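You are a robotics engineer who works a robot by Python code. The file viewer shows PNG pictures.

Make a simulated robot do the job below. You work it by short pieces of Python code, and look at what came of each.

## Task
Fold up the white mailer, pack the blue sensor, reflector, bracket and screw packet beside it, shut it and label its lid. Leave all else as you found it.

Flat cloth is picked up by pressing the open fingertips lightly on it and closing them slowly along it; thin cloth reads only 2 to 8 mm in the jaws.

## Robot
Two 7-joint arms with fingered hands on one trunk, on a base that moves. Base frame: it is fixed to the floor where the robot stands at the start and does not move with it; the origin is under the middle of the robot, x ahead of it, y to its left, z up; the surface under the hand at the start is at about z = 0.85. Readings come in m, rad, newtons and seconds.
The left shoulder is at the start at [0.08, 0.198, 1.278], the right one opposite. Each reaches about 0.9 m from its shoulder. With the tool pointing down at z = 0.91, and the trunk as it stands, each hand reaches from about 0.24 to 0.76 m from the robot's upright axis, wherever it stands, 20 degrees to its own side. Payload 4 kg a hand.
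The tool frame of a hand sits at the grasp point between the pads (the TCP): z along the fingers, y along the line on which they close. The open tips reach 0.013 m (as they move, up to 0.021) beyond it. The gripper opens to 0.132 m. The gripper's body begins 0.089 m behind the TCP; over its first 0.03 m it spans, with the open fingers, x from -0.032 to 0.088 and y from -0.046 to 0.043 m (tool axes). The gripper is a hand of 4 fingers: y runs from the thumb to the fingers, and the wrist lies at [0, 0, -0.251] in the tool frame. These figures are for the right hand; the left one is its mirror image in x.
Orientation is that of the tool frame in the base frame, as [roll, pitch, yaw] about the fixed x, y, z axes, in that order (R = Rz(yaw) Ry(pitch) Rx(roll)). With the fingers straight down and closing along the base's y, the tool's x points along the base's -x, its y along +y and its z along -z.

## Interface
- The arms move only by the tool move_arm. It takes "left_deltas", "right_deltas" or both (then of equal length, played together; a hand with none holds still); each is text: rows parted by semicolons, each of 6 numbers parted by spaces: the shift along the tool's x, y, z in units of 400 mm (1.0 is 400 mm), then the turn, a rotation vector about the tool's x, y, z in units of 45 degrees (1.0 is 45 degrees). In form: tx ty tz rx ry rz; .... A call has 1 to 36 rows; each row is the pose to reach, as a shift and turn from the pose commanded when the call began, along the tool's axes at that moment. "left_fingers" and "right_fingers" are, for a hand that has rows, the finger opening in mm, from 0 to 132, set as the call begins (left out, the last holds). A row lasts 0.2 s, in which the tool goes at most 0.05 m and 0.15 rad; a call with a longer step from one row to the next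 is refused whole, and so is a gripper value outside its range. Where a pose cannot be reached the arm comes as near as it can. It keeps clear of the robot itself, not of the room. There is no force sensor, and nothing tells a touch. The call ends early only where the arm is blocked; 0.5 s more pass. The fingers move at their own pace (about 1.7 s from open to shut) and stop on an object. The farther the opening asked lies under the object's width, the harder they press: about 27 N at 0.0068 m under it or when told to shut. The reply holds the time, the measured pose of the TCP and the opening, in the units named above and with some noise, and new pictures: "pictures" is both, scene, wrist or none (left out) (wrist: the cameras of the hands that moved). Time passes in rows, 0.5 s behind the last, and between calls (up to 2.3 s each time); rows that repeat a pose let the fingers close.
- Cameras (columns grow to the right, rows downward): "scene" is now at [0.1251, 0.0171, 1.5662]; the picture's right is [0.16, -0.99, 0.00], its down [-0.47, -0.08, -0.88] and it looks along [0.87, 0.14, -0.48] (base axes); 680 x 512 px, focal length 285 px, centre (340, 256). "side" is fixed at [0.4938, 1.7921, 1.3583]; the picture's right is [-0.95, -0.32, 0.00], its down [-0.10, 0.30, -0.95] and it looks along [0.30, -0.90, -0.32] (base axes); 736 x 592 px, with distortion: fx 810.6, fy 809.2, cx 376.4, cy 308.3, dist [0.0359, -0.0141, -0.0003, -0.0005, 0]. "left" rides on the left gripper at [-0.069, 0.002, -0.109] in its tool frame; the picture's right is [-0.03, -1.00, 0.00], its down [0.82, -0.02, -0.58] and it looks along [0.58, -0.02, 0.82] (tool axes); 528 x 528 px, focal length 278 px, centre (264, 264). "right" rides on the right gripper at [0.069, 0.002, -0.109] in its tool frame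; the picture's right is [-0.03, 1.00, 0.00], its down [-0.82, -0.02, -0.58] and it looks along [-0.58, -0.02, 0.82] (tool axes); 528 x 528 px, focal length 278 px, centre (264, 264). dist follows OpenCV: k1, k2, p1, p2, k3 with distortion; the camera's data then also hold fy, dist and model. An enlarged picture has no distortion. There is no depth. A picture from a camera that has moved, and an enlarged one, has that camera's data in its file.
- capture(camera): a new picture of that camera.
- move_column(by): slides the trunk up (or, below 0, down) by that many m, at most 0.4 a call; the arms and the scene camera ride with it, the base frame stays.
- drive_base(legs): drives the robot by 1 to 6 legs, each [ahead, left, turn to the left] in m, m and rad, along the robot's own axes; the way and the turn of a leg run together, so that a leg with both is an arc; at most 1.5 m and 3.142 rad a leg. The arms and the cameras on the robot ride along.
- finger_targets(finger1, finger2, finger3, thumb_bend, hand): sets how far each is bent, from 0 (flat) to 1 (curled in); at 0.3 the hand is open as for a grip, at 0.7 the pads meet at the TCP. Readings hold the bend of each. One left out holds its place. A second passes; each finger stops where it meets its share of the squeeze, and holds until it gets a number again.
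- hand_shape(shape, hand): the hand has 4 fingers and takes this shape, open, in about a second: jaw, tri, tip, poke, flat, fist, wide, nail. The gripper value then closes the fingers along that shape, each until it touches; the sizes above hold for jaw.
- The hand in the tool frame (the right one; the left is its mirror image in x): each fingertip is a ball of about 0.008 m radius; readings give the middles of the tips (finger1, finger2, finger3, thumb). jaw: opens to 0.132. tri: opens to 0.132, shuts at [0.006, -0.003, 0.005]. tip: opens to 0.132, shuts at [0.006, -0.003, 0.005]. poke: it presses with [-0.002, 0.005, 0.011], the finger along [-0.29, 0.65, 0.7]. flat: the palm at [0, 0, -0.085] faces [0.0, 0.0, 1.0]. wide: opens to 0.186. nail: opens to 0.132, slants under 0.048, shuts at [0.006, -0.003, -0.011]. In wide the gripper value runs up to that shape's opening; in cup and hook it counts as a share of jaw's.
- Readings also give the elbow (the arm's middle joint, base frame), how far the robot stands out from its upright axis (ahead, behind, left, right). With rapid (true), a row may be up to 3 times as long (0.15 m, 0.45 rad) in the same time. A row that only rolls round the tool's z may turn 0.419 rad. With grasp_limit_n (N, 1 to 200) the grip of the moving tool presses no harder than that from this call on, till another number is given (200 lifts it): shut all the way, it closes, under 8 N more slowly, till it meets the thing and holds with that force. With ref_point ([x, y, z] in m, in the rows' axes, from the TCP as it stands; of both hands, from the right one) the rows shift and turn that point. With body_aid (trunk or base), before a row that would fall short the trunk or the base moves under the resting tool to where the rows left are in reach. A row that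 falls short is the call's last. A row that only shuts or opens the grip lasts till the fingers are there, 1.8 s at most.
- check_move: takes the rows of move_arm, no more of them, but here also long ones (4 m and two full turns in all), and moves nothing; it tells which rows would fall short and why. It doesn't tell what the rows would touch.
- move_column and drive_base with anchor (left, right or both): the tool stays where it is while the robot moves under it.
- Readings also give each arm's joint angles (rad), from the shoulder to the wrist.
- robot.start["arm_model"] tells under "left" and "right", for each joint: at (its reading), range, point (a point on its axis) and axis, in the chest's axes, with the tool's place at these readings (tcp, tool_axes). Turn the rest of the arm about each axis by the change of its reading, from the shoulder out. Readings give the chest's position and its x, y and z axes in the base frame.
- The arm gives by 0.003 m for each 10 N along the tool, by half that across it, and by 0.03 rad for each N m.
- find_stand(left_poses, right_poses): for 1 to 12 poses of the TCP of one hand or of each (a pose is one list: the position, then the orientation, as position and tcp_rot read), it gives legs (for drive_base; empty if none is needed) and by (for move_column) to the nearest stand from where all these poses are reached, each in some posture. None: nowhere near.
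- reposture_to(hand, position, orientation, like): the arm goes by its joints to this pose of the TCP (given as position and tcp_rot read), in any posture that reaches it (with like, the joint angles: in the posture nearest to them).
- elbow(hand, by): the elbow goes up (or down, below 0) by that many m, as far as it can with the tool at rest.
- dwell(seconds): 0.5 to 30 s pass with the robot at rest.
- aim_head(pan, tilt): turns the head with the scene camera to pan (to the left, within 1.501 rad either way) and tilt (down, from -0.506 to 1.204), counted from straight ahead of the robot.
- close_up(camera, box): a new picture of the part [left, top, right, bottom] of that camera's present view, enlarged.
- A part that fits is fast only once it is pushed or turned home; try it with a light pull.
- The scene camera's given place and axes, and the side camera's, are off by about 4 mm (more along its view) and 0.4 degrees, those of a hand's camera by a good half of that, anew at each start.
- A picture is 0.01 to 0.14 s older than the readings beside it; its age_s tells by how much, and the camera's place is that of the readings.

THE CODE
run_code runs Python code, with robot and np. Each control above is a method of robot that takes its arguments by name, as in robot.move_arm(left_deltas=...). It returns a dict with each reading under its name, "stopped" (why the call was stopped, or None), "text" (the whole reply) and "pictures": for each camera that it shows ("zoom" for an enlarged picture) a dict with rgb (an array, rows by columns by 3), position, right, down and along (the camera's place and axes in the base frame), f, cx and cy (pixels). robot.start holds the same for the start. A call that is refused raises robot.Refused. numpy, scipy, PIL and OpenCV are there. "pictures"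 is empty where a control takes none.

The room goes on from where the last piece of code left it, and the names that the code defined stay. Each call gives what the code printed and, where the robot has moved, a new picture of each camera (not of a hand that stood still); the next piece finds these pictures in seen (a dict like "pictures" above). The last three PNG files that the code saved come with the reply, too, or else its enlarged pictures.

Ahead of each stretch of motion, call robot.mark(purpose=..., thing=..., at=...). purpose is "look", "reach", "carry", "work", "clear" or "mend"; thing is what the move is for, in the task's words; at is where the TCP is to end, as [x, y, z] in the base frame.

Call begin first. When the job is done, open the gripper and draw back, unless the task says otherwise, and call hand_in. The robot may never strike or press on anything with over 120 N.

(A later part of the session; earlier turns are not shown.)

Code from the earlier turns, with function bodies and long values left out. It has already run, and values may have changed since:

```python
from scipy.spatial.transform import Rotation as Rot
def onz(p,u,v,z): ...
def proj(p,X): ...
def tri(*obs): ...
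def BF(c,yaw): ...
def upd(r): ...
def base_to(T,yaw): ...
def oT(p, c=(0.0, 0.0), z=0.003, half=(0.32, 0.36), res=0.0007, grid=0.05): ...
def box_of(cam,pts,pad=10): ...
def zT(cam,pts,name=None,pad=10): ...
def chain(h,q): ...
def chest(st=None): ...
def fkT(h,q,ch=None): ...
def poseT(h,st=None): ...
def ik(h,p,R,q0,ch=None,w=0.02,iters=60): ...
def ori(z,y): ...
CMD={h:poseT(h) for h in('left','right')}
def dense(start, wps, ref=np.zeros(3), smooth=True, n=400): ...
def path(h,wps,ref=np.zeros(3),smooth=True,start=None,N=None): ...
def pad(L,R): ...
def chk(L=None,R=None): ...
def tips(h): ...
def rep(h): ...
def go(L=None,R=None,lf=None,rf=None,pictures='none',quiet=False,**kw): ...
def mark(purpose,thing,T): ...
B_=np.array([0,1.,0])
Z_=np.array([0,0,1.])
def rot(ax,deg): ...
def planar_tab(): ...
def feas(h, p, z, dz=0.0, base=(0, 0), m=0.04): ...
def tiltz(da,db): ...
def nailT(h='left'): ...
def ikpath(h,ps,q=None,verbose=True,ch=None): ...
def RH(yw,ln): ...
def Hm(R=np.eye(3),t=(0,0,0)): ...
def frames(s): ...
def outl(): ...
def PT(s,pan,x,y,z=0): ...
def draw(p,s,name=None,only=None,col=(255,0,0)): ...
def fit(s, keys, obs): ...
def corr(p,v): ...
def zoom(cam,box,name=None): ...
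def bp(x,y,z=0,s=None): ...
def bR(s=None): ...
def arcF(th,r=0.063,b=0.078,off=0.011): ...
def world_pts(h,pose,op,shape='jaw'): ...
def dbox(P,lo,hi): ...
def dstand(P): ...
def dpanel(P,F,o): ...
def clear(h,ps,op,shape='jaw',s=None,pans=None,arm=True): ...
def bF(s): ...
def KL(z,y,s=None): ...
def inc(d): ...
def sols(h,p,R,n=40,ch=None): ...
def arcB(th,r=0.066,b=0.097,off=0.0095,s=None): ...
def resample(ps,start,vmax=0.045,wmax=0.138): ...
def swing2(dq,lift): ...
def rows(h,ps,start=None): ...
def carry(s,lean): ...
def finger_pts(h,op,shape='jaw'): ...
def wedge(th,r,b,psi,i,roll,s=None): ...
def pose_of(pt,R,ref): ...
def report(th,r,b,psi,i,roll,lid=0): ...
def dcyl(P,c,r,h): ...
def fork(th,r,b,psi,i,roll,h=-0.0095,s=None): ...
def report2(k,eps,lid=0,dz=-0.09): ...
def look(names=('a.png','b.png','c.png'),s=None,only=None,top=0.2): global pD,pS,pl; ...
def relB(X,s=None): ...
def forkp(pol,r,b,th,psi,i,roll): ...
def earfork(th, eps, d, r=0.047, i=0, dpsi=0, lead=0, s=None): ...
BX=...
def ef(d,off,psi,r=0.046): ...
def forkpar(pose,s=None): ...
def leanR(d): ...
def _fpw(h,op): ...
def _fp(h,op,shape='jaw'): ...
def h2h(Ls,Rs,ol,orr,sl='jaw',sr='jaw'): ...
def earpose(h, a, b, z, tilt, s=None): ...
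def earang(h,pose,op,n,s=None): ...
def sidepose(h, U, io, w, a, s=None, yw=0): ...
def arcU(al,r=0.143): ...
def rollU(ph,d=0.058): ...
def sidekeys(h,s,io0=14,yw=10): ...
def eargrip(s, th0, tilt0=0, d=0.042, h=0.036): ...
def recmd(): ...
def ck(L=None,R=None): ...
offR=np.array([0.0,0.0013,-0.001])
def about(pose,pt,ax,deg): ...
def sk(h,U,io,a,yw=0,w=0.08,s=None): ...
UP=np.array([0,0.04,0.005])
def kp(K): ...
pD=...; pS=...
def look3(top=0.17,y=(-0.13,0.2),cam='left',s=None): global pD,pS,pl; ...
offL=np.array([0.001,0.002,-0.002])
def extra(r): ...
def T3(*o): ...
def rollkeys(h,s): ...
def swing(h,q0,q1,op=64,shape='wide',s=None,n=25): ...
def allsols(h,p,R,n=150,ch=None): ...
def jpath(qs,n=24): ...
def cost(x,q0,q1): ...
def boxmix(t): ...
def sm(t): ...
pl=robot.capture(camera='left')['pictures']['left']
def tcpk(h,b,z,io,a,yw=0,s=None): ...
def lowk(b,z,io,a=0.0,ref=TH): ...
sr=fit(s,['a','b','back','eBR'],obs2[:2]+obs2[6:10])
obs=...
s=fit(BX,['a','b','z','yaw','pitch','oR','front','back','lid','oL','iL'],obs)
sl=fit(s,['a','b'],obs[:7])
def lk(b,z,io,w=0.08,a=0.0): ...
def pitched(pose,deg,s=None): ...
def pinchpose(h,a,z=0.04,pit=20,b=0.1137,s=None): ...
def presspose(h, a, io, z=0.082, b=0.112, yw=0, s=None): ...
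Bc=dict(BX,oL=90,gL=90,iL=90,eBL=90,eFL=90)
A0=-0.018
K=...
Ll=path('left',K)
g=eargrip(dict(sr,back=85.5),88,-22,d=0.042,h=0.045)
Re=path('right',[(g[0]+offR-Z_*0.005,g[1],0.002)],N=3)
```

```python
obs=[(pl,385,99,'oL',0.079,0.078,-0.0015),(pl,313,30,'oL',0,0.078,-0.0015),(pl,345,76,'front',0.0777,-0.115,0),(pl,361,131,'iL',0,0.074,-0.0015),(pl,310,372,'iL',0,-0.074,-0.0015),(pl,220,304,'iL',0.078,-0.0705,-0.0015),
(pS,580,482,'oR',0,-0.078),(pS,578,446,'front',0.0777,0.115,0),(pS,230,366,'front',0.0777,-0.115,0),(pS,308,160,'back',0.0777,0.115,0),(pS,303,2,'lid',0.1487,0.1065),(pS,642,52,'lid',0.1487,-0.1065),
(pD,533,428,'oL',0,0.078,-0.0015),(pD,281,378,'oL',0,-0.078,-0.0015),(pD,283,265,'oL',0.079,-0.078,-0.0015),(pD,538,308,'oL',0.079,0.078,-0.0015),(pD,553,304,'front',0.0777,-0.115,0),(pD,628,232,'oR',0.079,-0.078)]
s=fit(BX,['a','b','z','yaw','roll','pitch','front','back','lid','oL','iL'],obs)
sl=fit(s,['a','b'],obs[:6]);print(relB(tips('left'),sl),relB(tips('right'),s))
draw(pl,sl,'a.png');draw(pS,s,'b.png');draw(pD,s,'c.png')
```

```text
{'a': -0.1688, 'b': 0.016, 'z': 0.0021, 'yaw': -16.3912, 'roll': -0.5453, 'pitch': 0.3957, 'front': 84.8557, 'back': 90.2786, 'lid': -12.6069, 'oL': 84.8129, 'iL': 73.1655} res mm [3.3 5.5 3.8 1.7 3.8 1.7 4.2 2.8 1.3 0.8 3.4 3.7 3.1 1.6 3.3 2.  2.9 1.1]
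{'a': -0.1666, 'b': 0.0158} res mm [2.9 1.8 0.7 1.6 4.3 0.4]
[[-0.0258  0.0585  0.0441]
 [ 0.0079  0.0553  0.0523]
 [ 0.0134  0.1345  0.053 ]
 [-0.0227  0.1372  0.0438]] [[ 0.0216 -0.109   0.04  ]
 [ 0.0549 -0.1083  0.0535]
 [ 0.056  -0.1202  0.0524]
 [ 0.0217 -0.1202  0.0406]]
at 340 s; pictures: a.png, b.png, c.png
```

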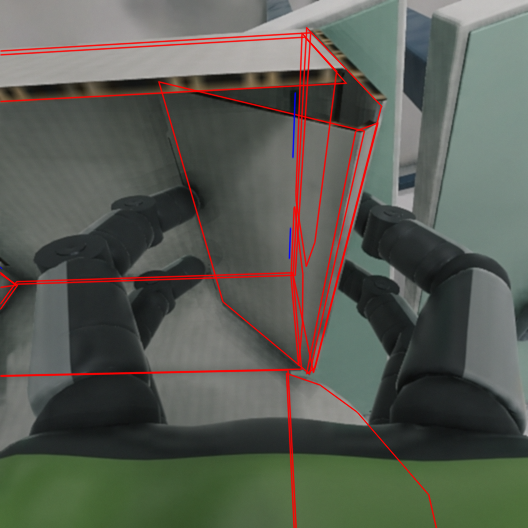

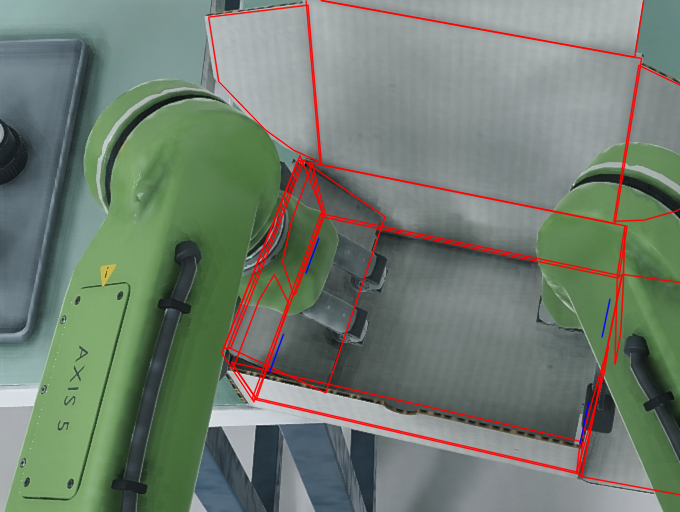

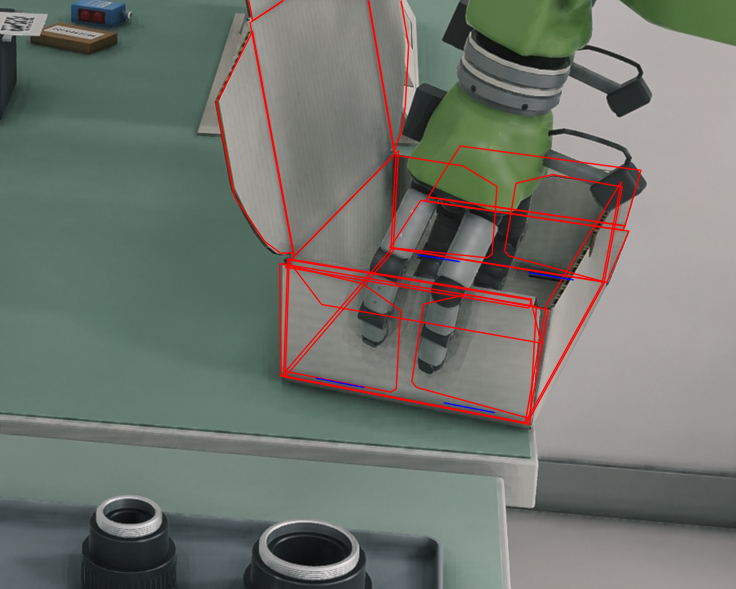

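```python
BX.update(s);BX.update(a=-0.1675,z=0.0015,roll=0,pitch=0)
A0=-0.013
PL=pinchpose('left',A0,z=0.038,pit=22)
Ll=path('left',[(*PL,0.005)],N=5)+[PL]*5
if ck(Ll):
    mark('work','white mailer: press the left inner wall against the ears',PL[0])
    r=go(Ll,lf=0,grasp_limit_n=15)
    BX.update(oL=90,gL=90,iL=90)
    look3(top=0.12,y=(-0.05,0.16));print(relB(tips('left')))
```

```text
10 rows: every row is in reach
TEXT ["left joints allow a turn about the tool's z of: [1.745, -4.363]"]
left at [-0.1515  0.1335  0.0427] err mm [-2.8409  2.2638  2.0641] rot err [ 0.0103  0.0001 -0.001 ] open 0.0176 
 q [-0.122, -0.545, 0.908, 1.342, 0.524, -1.587, -1.269] elbow [-0.5471  0.1955  0.27  ] 
 tips tool [[-0.0177, 0.0235, 0.0028], [0.0172, 0.0176, 0.0024], [0.0176, -0.0043, 0.0015], [-0.0184, -0.0044, 0.0014]] 
 tips T [[-172.9, 115.4, 33.3], [-140.4, 111.8, 46.7], [-134.1, 132.8, 47.9], [-166.1, 142.5, 34.6]]
[[-0.0333  0.0939  0.0333]
 [-0.001   0.0996  0.0467]
 [-0.0009  0.1215  0.0479]
 [-0.0344  0.1218  0.0346]]
at 342 s; pictures: scene, left, side, a.png, b.png, c.png
```

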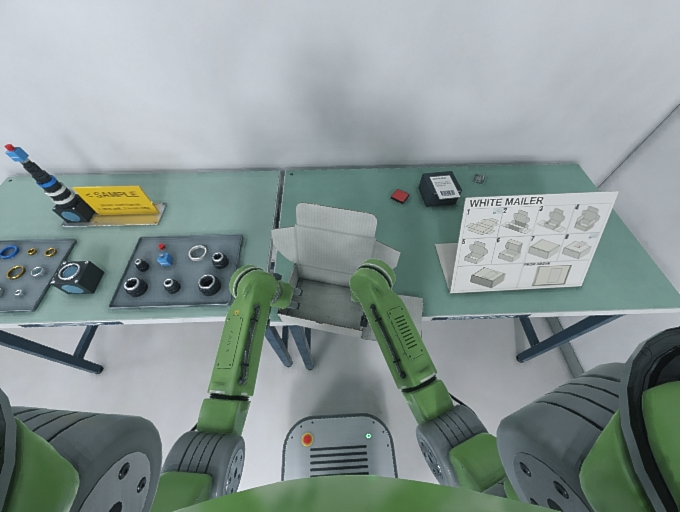

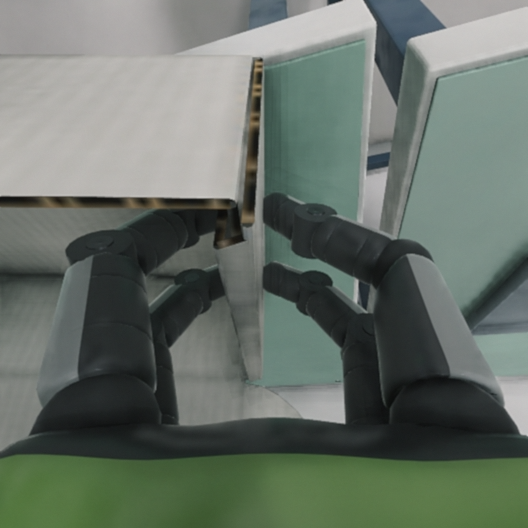

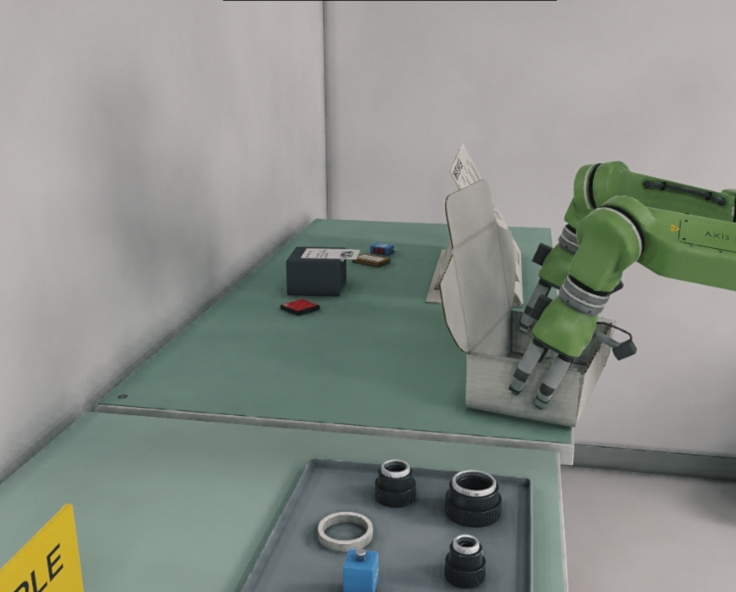

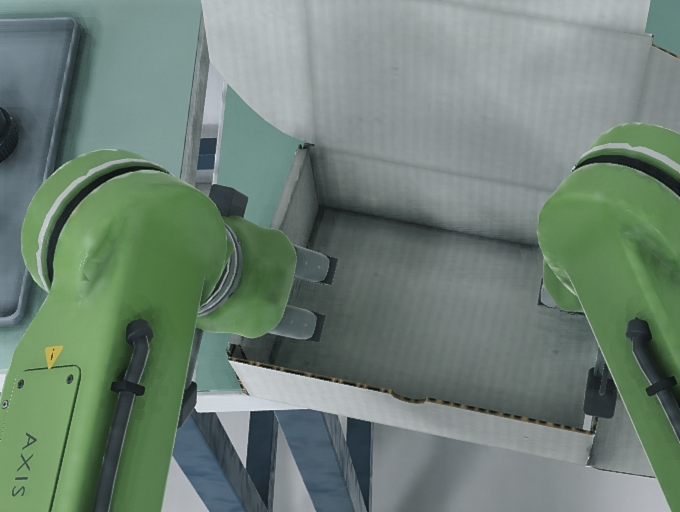

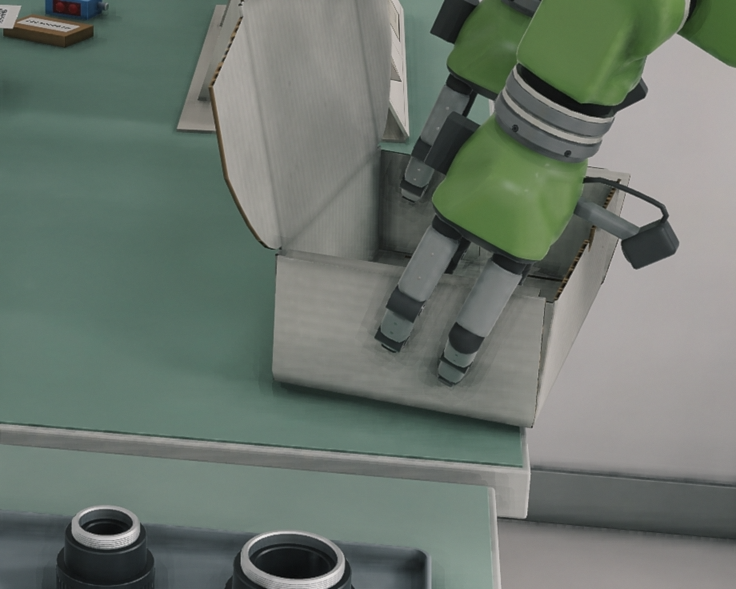

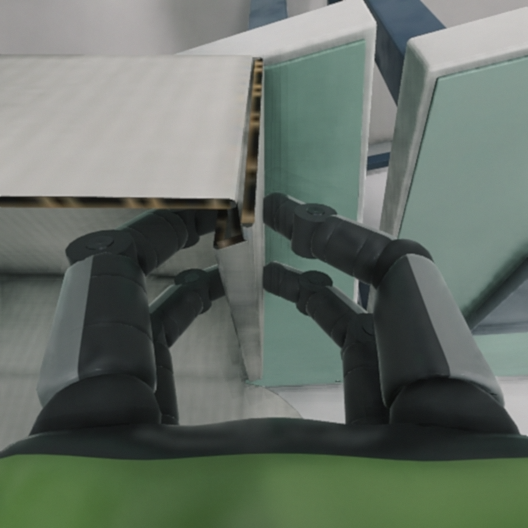

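```python
zl=zoom('left',[180,170,300,290],'a.png')
obs=[(pl,263,59,'oL',0,0.078,-0.0015),(pl,253,225,'oL',0.079,0.078,-0.0015),(pl,237,203,'front',0.0777,-0.115,0),(pl,261,379,'oL',0.079,-0.078,-0.0015),
(pS,589,466,'oR',0,-0.078),(pS,592,433,'front',0.0777,0.115,0),(pS,232,359,'front',0.0777,-0.115,0),(pS,308,146,'back',0.0777,0.115,0),(pS,652,35,'lid',0.1487,-0.1065),
(pD,531,428,'oL',0,0.078,-0.0015),(pD,273,378,'oL',0,-0.078,-0.0015),(pD,277,255,'oL',0.079,-0.078,-0.0015),(pD,545,303,'oL',0.079,0.078,-0.0015),(pD,555,301,'front',0.0777,-0.115,0),(pD,631,201,'oR',0.079,-0.078)]
s=fit(BX,['a','b','z','yaw','roll','pitch','front','back','lid','oL'],obs)
print(relB(tips('left'),s),relB(tips('right'),s));rep('right')
draw(pS,s,'b.png');draw(pD,s,'c.png')
```

```text
{'a': -0.1744, 'b': 0.0095, 'z': 0.0099, 'yaw': -16.3453, 'roll': -2.5167, 'pitch': 0.4675, 'front': 83.5822, 'back': 91.689, 'lid': -14.0048, 'oL': 89.5277} res mm [7.2 1.9 2.6 2.  2.6 1.  3.  0.8 5.3 2.9 2.8 2.5 4.7 1.1 5.7]
[[-0.0284  0.1021  0.0333]
 [ 0.0039  0.1078  0.0467]
 [ 0.004   0.1297  0.0479]
 [-0.0295  0.13    0.0346]] [[ 0.0256 -0.1018  0.0408]
 [ 0.0593 -0.1011  0.0555]
 [ 0.06   -0.1132  0.0532]
 [ 0.0257 -0.1131  0.0414]]
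right at [-0.1653 -0.1062  0.0514] err mm [-1.6229 -1.8521  3.9979] rot err [-0.0057 -0.0071 -0.0072] open 0.0007 
 q [-0.349, -0.372, 0.644, 1.539, 0.394, -1.831, -0.436] elbow [-0.5386 -0.1946  0.2479] 
 tips tool [[0.018, 0.0075, 0.0048], [-0.0186, 0.0063, 0.0024], [-0.0178, -0.0059, 0.0045], [0.0184, -0.0037, 0.004]] 
 tips T [[-178.5, -95.5, 40.8], [-146.0, -104.2, 55.5], [-148.8, -116.1, 53.2], [-181.6, -106.2, 41.4]]
at 342 s; pictures: a.png, b.png, c.png
```

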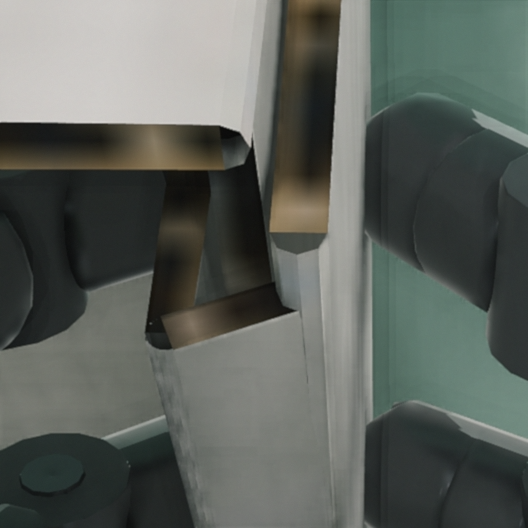

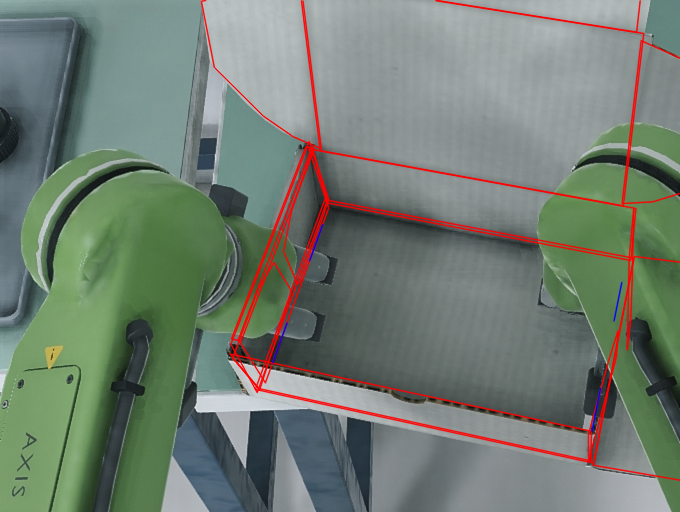

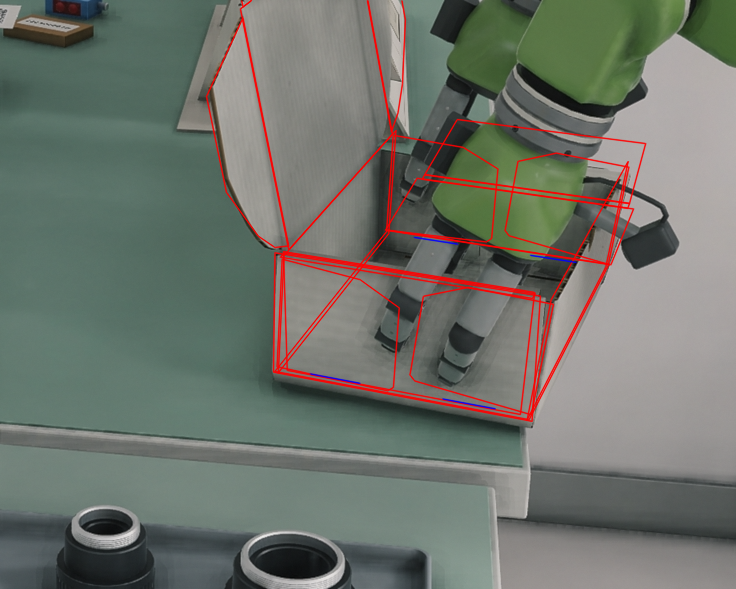

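```python
y1=zT('scene',[bp(x,y,z) for x in(-0.1,0.09) for y in(-0.29,0.13) for z in(0,0.09)],'a.png')
y2=zT('side',[bp(x,y,z) for x in(-0.11,0.09) for y in(-0.29,0.13) for z in(0,0.09)],'b.png')
```

```text
at 342 s; pictures: a.png, b.png
```

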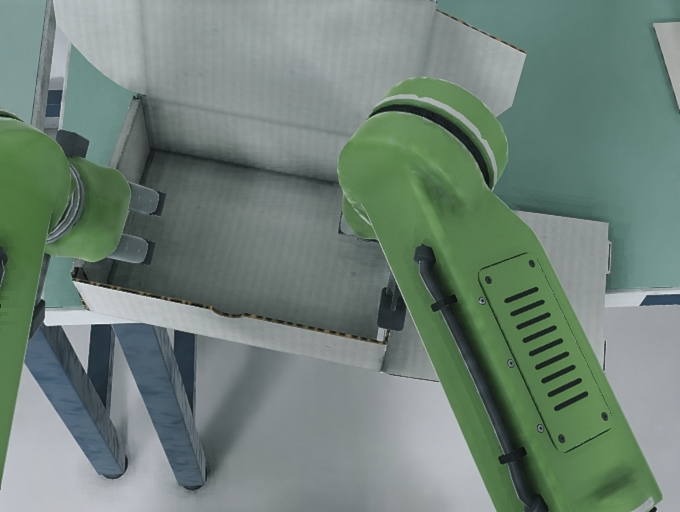

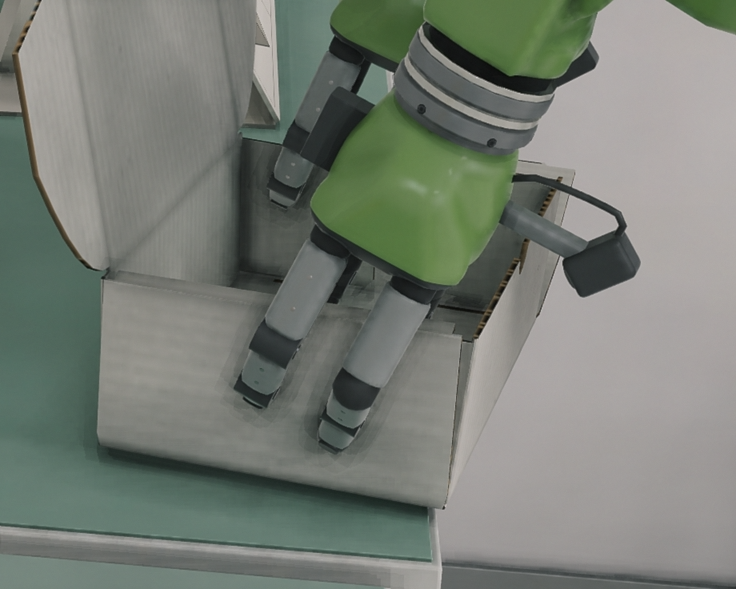

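```python
obs=[(y1,609,223,'iR',0.078,0.0705),(y1,383,372,'oR',0,-0.078,0),(y1,385,342,'front',0.0777,0.115,0),(y1,74,279,'front',0.0777,-0.115,0),(y1,140,96,'back',0.0777,0.115,0),(y1,438,11,'lid',0.1487,-0.1065),(y1,87,306,'oL',0,0.078,0),
(y2,444,508,'oL',0,0.078,-0.0015),(y2,97,441,'oL',0,-0.078,-0.0015),(y2,103,279,'oL',0.079,-0.078,-0.0015),(y2,461,336,'oL',0.079,0.078,-0.0015),(y2,474,340,'front',0.0777,-0.115,0),(y2,575,171,'iR',0.078,-0.0705),(y2,560,177,'front',0.0777,0.115,0),(y2,239,134,'back',0.0777,-0.115,0)]
s=fit(BX,['a','b','z','yaw','roll','pitch','front','back','lid','oL'],obs)
sl=fit(s,['a','b','z','oL'],[(pl,263,59,'oL',0,0.078,-0.0015),(zl,328,232,'oL',0.079,0.078,-0.0015),(zl,235,147,'front',0.0777,-0.115,0),(pl,261,379,'oL',0.079,-0.078,-0.0015)])
print(relB(tips('left'),s),relB(tips('right'),s),[PT(s,'base',x,y,-0.0015).round(4) for x in(-.077,.077) for y in(-.117,.117)])
draw(y1,s,'a.png');draw(y2,s,'b.png');draw(pl,sl,'c.png')
```

```text
{'a': -0.172, 'b': 0.0145, 'z': 0.0029, 'yaw': -14.8398, 'roll': 1.1586, 'pitch': 0.0055, 'front': 85.3369, 'back': 88.2892, 'lid': -8.3799, 'oL': 89.1645} res mm [0.7 1.8 1.2 1.  1.9 1.4 3.6 0.5 1.1 0.7 0.4 1.3 0.2 1.1 1.3]
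{'a': -0.1656, 'b': 0.0129, 'z': 0.0002, 'oL': 90.0074} res mm [0.3 0.9 0.2 0.5]
[[-0.0268  0.0974  0.0333]
 [ 0.0056  0.1022  0.0467]
 [ 0.0063  0.1241  0.0479]
 [-0.0271  0.1253  0.0346]] [[ 0.0218 -0.1079  0.0408]
 [ 0.0555 -0.1081  0.0555]
 [ 0.0559 -0.1202  0.0532]
 [ 0.0216 -0.1191  0.0414]] [array([-0.2764, -0.0789, -0.0009]), array([-0.2165,  0.1473,  0.0038]), array([-0.1275, -0.1183, -0.0009]), array([-0.0676,  0.1078,  0.0038])]
at 342 s; pictures: a.png, b.png, c.png
```

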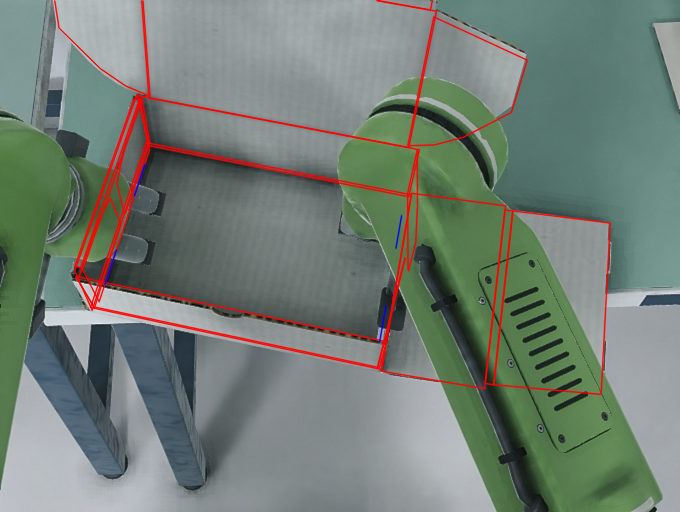

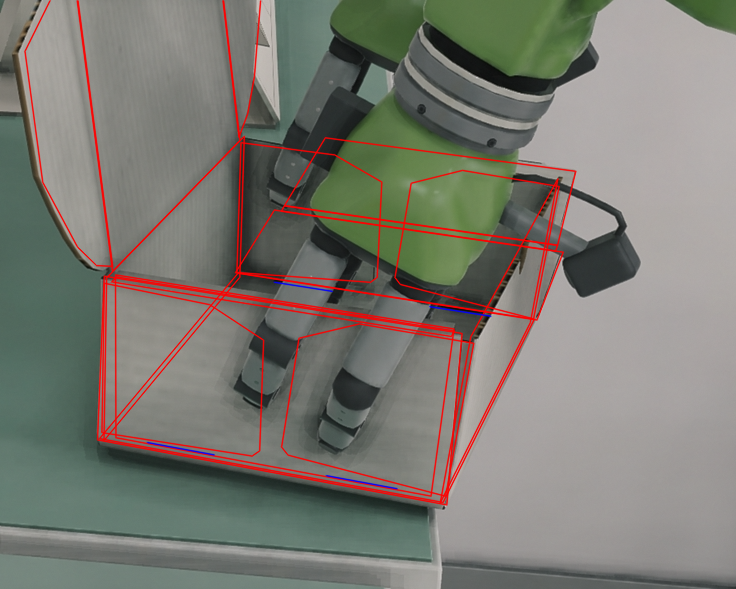

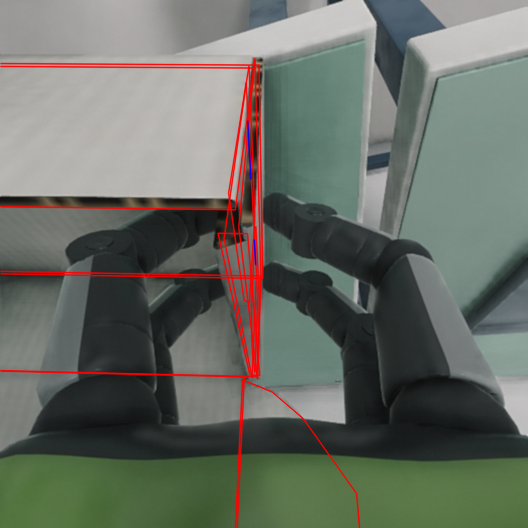

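```python
BX.update(s);BX.update(a=-0.170,b=0.0135,z=0.0015,roll=0,pitch=0,oL=90,gL=66,iL=114,lid=-11)
pL,RL=CMD['left'];PL=about((pL-Z_*0.007,RL),pL,Z_,1.5)
Ll=path('left',[(*PL,0.002)],N=3)
p0,R0=CMD['right']
Ra=[CMD['right']]*2+path('right',[(p0-0.07*R0[:,2],R0,0.02)])
PR=presspose('right',0.044,53,z=0.0845+0.012,b=0.110,yw=3)
Rb=path('right',[(bp(0.025,-0.03,0.135),Rot.from_matrix([R0,PR[1]]).mean().as_matrix(),0.04),(PR[0]+Z_*0.012-bR()@B_*0.03,PR[1],0.035),(*PR,0.015)],start=Ra[-1])
clear('right',Ra+Rb,[0.036]*len(Ra)+[0.02]*len(Rb),s=BX,pans=['front','back','lid','fL','fR','gL','iL']);h2h([PL],Rb,0.01,0.0)
if ck(Ll,Ra+Rb):
    mark('reach','white mailer: top of the left wall',PR[0])
    r=go(Ll,Ra,rf=36,quiet=True);r=go(None,Rb,rf=0)
    look3(top=0.12,y=(-0.05,0.16));print(relB(tips('left')),relB(tips('right')));rep('left')
```

```text
right ik err 0.0002 {'table': '28@0', 'back': '15@0', 'lid': '12@14', 'fL': '12@14', 'fR': '30@3', 'gL': '7@14', 'iL': '7@14'}
hand to hand 19 @ 8
15 rows: every row is in reach
TEXT ["left joints allow a turn about the tool's z of: [1.745, -4.363]", "right joints allow a turn about the tool's z of: [3.316, -2.793]"]
TEXT ["right joints allow a turn about the tool's z of: [3.491, -2.618]"]
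right at [-0.0996  0.1127  0.1145] err mm [-1.1295  0.3667  2.7941] rot err [ 0.0008 -0.0003 -0.0003] open 0.0 
 q [-0.393, 0.026, 0.625, 1.157, 0.984, -1.649, -0.361] elbow [-0.4318 -0.148   0.2782] 
 tips tool [[0.0186, 0.0071, 0.005], [-0.0182, 0.0054, 0.0044], [-0.0184, -0.0052, 0.0037], [0.0193, -0.0032, 0.0055]] 
 tips T [[-114.7, 126.7, 114.8], [-80.2, 113.7, 114.2], [-82.7, 105.2, 108.4], [-117.8, 119.3, 108.2]]
[[-0.0273  0.0993  0.0316]
 [ 0.0069  0.0996  0.042 ]
 [ 0.0059  0.1199  0.0444]
 [-0.0287  0.1202  0.0305]] [[0.0245 0.1235 0.1148]
 [0.0612 0.1199 0.1142]
 [0.0609 0.111  0.1084]
 [0.0234 0.1157 0.1082]]
left at [-0.1507  0.1304  0.0393] err mm [-2.0483 -0.9082  5.6641] rot err [-0.0001 -0.0062  0.0014] open 0.0109 
 q [-0.131, -0.555, 0.922, 1.325, 0.504, -1.55, -1.246] elbow [-0.5506  0.197   0.2712] 
 tips tool [[-0.0177, 0.0186, 0.001], [0.0179, 0.0183, 0.0044], [0.0179, -0.002, 0.0018], [-0.0194, -0.0023, 0.0015]] 
 tips T [[-170.9, 116.5, 31.6], [-137.8, 108.0, 42.0], [-133.6, 127.9, 44.4], [-166.9, 137.0, 30.5]]
at 346 s; pictures: scene, right, left, side, a.png, b.png, c.png
```

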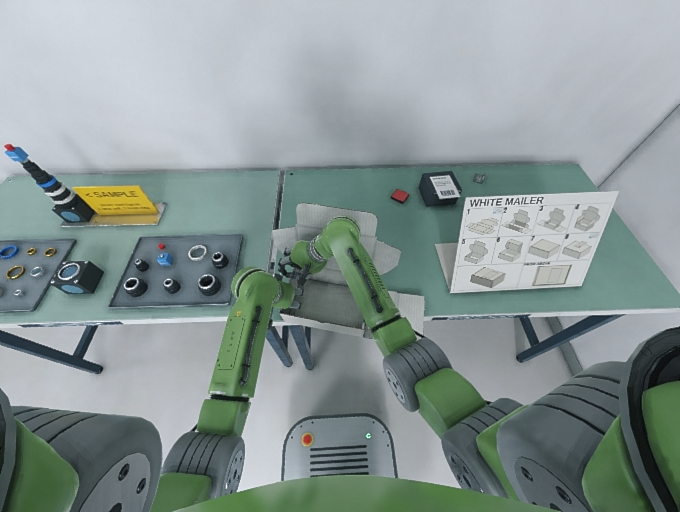

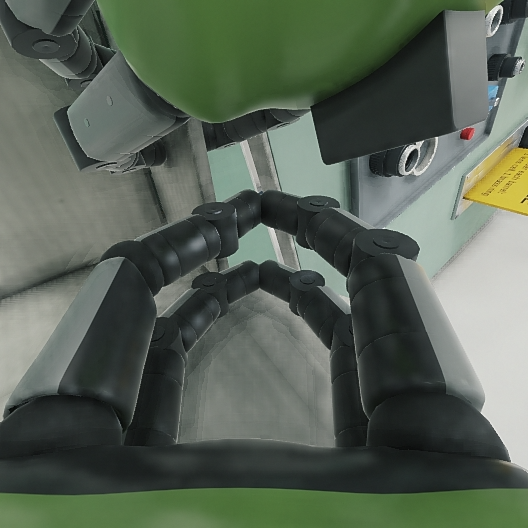

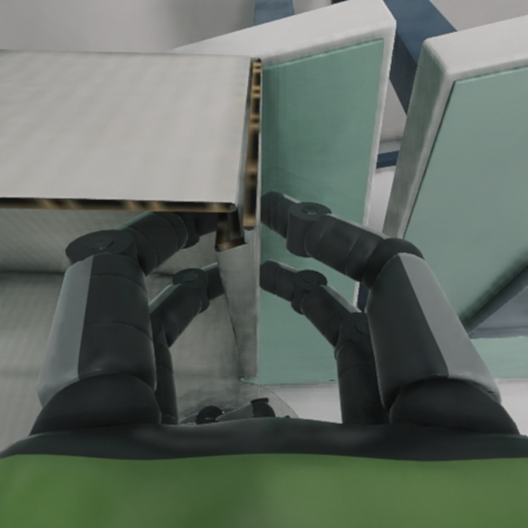

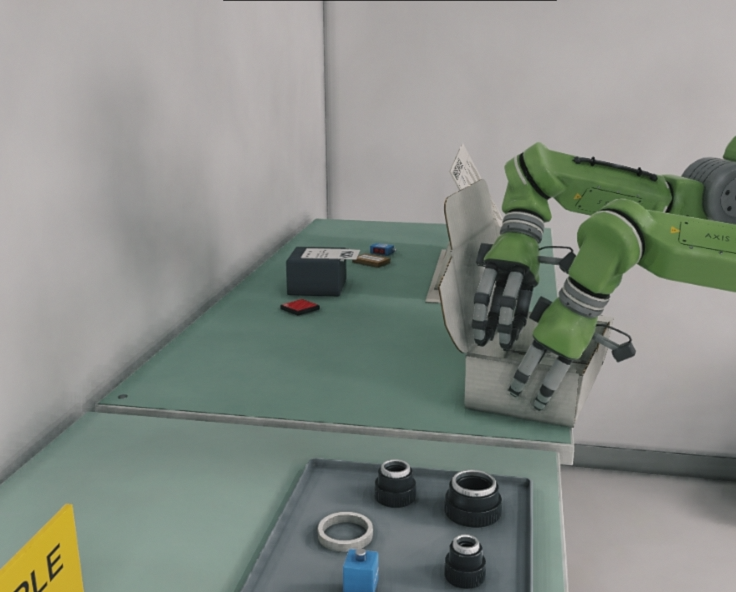

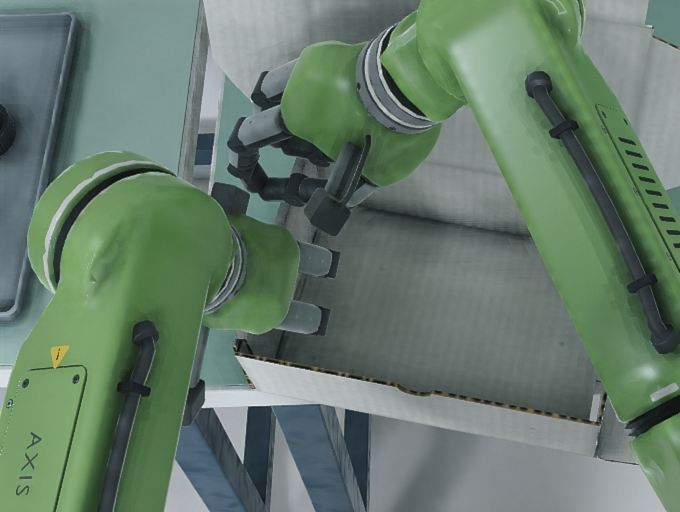

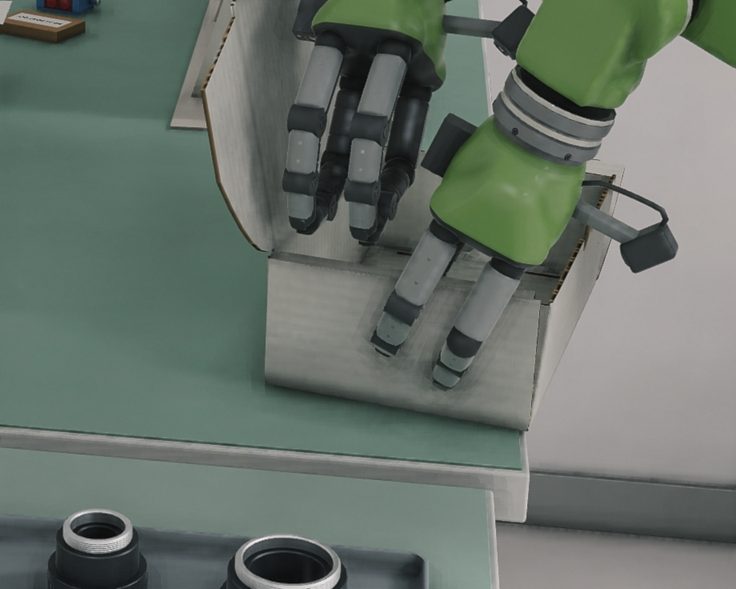

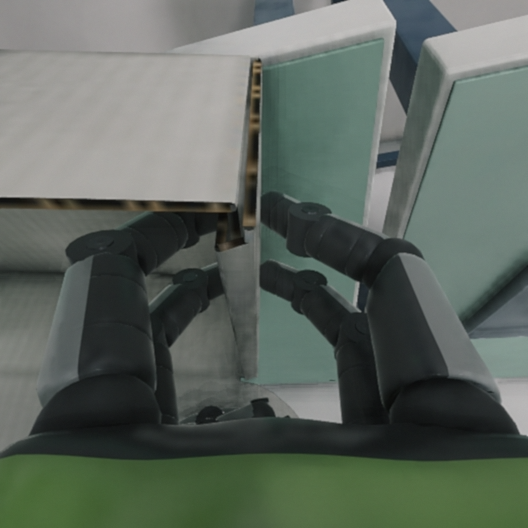

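```python
BX['a']-=0.001;BX['b']-=0.0038
z0=zoom('left',[190,180,280,270],'a.png')
p,R=CMD['right'];lowmid=tips('right')[2:].mean(0);print(relB(lowmid))
tp=relB(tips('right'));dyaw=np.degrees(np.arctan2(tp[2,1]-tp[3,1],tp[2,0]-tp[3,0]));print(dyaw)
P1=about((p,R),lowmid,Z_,-dyaw*0.6);P1=(P1[0]+bR()@B_*(0.1105-relB(lowmid)[1]),P1[1])
Rp=path('right',[(P1[0]-Z_*0.010,P1[1],0.006),(P1[0]-Z_*0.028,P1[1],0.004)])
if ck(None,Rp):
    mark('work','white mailer: press the left inner wall down',Rp[-1][0])
    r=go(None,Rp);print(relB(tips('right')),relB(tips('left')));rep('left')
    z1=zoom('left',[190,180,280,270],'b.png')
    zT('side',[bp(x,0.117,z) for x in(-0.09,0.09) for z in(0,0.11)],'c.png')
```

```text
[0.0421 0.1173 0.1083]
-7.083915078273604
7 rows: every row is in reach
TEXT ["right joints allow a turn about the tool's z of: [3.665, -2.443]"]
right at [-0.1026  0.1057  0.0944] err mm [-2.371  -0.2216 10.6941] rot err [ 0.0062 -0.0077  0.0006] open 0.0 
 q [-0.363, 0.058, 0.576, 1.112, 1.025, -1.632, -0.496] elbow [-0.4245 -0.151   0.2757] 
 tips tool [[0.0183, 0.0073, 0.0047], [-0.0184, 0.0055, 0.0049], [-0.0174, -0.0029, 0.0028], [0.0185, -0.0015, 0.0046]] 
 tips T [[-118.4, 118.4, 95.0], [-83.0, 108.5, 94.0], [-85.8, 101.0, 90.5], [-120.2, 111.6, 89.7]]
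[[0.023  0.1185 0.095 ]
 [0.0598 0.118  0.094 ]
 [0.059  0.1101 0.0905]
 [0.023  0.1115 0.0897]] [[-0.0276  0.103   0.0316]
 [ 0.0066  0.1033  0.042 ]
 [ 0.0056  0.1236  0.0445]
 [-0.0289  0.1239  0.0305]]
left at [-0.1511  0.1302  0.0393] err mm [-2.3769 -1.0565  5.6641] rot err [-0.     -0.0093  0.0008] open 0.0108 
 q [-0.131, -0.55, 0.918, 1.319, 0.503, -1.546, -1.248] elbow [-0.5457  0.1908  0.2712] 
 tips tool [[-0.0177, 0.0186, 0.001], [0.0179, 0.0183, 0.0044], [0.0179, -0.002, 0.0018], [-0.0194, -0.0023, 0.0015]] 
 tips T [[-171.3, 116.3, 31.6], [-138.1, 107.9, 42.0], [-133.9, 127.7, 44.5], [-167.2, 136.9, 30.5]]
at 348 s; pictures: scene, right, side, a.png, b.png, c.png
```

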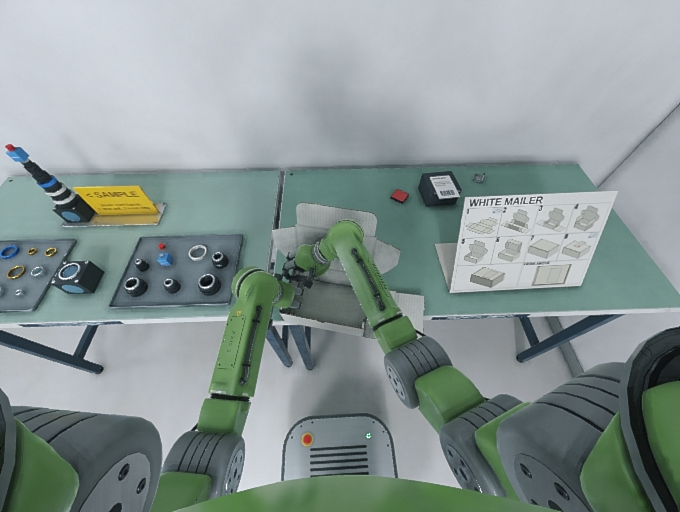

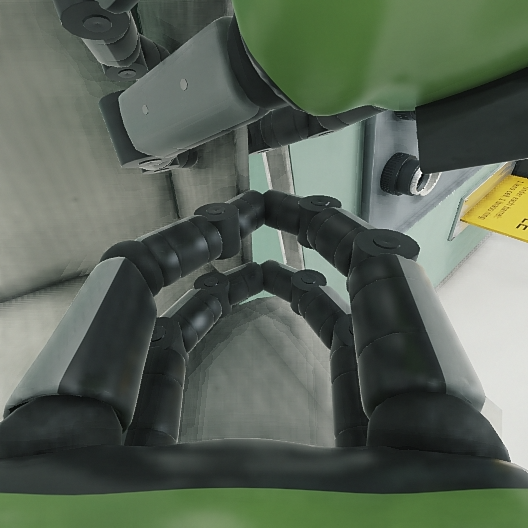

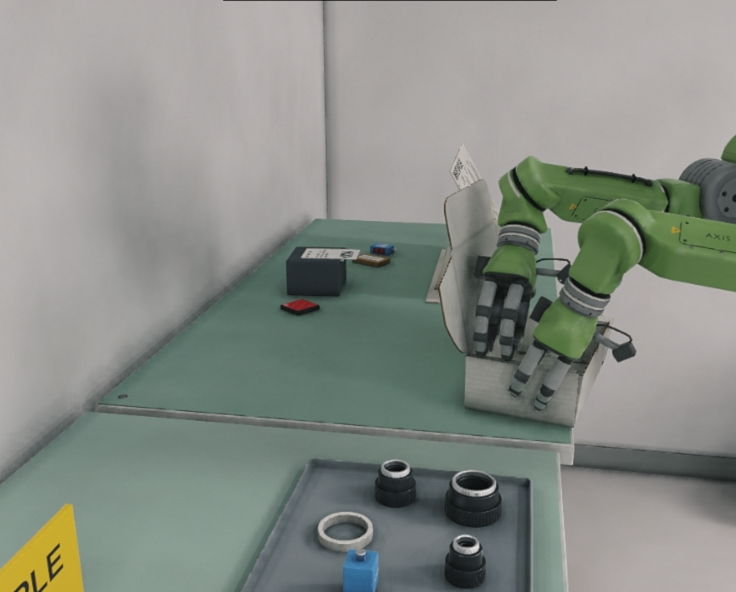

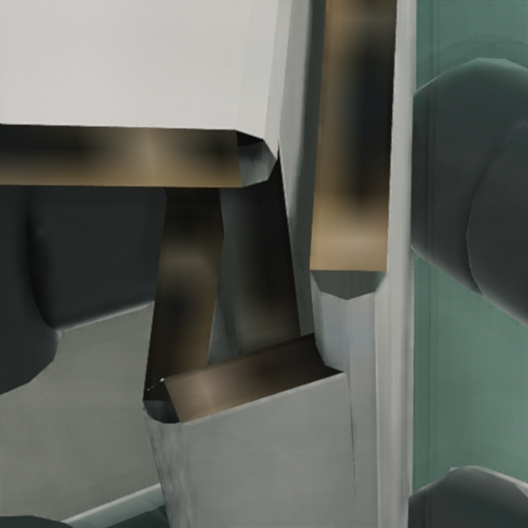

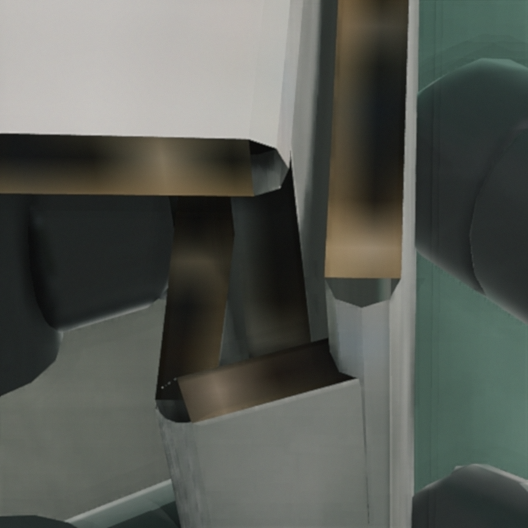

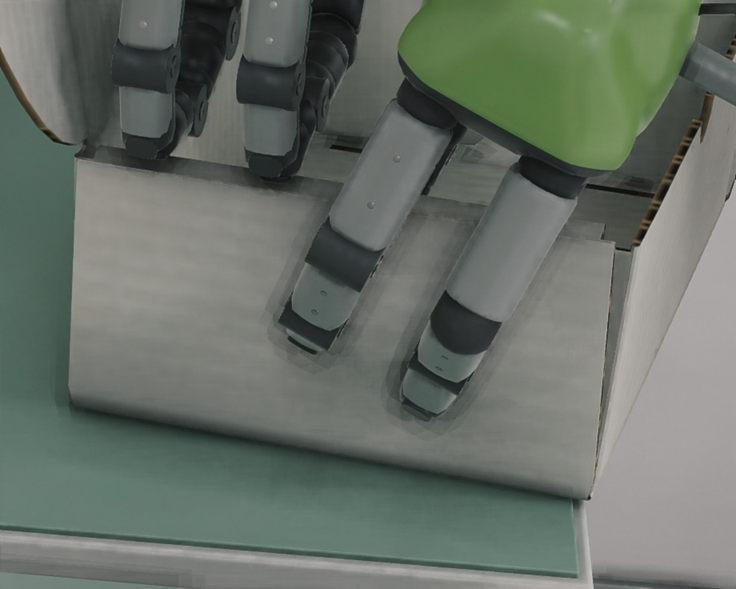

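```python
zr=zoom('right',[140,140,230,230],'a.png');zr2=zoom('right',[60,20,180,140],'b.png')
Bq=dict(BX,gL=70,iL=110)
Bq=fit(Bq,['a','b','z','gL'],[(z1,400,278,'oL',0.079,0.078,-0.0015),(z1,326,278,'oL',0.079,0.078,0.0015),(z1,358,378,'gL',0,0.074,-0.0015),(z1,194,421,'gL',0.0065,0.074,-0.0015),(z1,328,338,'gL',0,0.074,0.0015),(z1,178,377,'gL',0.0065,0.074,0.0015),(seen['right'] if 0 else robot.capture(camera='left')['pictures']['left'],261,60,'oL',0,0.078,-0.0015)])
draw(z1,dict(Bq,iL=180-Bq['gL']),'c.png')
```

```text
{'a': -0.1646, 'b': 0.0078, 'z': -0.0024, 'gL': 68.7807} res mm [0.4 0.7 0.3 0.4 0.7 0.3 0.1]
at 348 s; pictures: a.png, b.png, c.png
```

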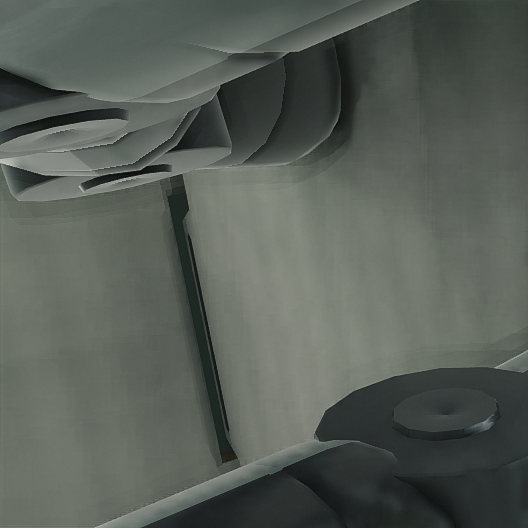

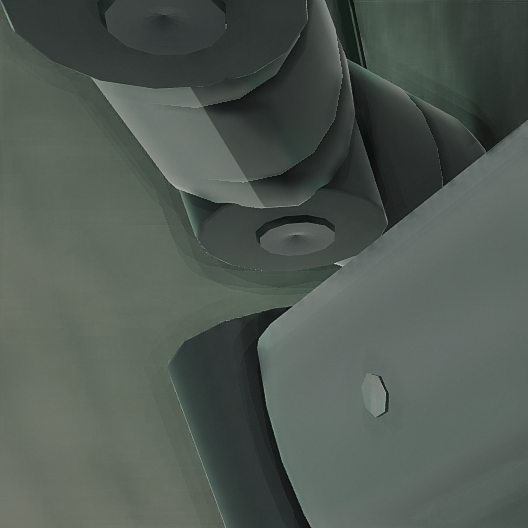

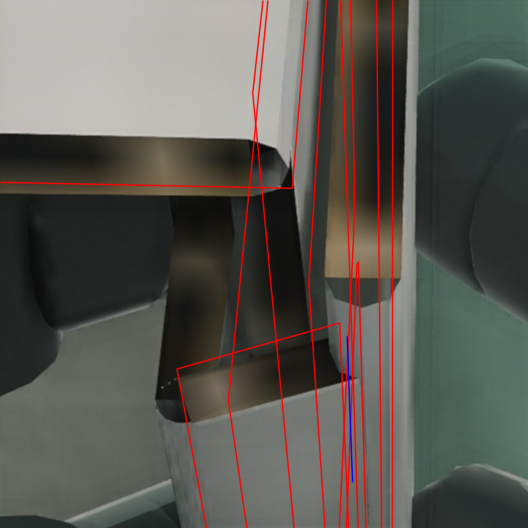

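```python
r=go([CMD['left']]*4,grasp_limit_n=5,lf=0)
rep('right')
zr=zoom('right',[140,140,230,230],'a.png');z1=zoom('left',[190,180,280,270],'b.png')
```

```text
TEXT ["left joints allow a turn about the tool's z of: [1.745, -4.363]"]
left at [-0.151   0.1305  0.0373] err mm [-2.3279 -0.7606  3.6641] rot err [-0.0001 -0.0062 -0.0006] open 0.0077 
 q [-0.129, -0.55, 0.916, 1.318, 0.503, -1.546, -1.25] elbow [-0.5457  0.1908  0.2712] 
 tips tool [[-0.0179, 0.0237, 0.0041], [0.0176, 0.0189, 0.004], [0.0187, -0.0026, 0.004], [-0.0188, -0.0018, 0.0042]] 
 tips T [[-171.6, 111.5, 26.7], [-138.7, 107.7, 40.3], [-132.2, 128.2, 40.7], [-165.8, 136.3, 26.3]]
right at [-0.1021  0.1047  0.0929] err mm [-1.8274 -1.2239  9.1941] rot err [ 0.0038 -0.0091 -0.0024] open 0.0 
 q [-0.363, 0.058, 0.574, 1.112, 1.023, -1.632, -0.496] elbow [-0.4227 -0.1491  0.2738] 
 tips tool [[0.0183, 0.0073, 0.0047], [-0.0184, 0.0055, 0.0049], [-0.0174, -0.0029, 0.0028], [0.0185, -0.0015, 0.0046]] 
 tips T [[-117.8, 117.4, 93.4], [-82.5, 107.4, 92.5], [-85.3, 99.9, 89.1], [-119.6, 110.6, 88.2]]
at 349 s; pictures: scene, side, a.png, b.png
```

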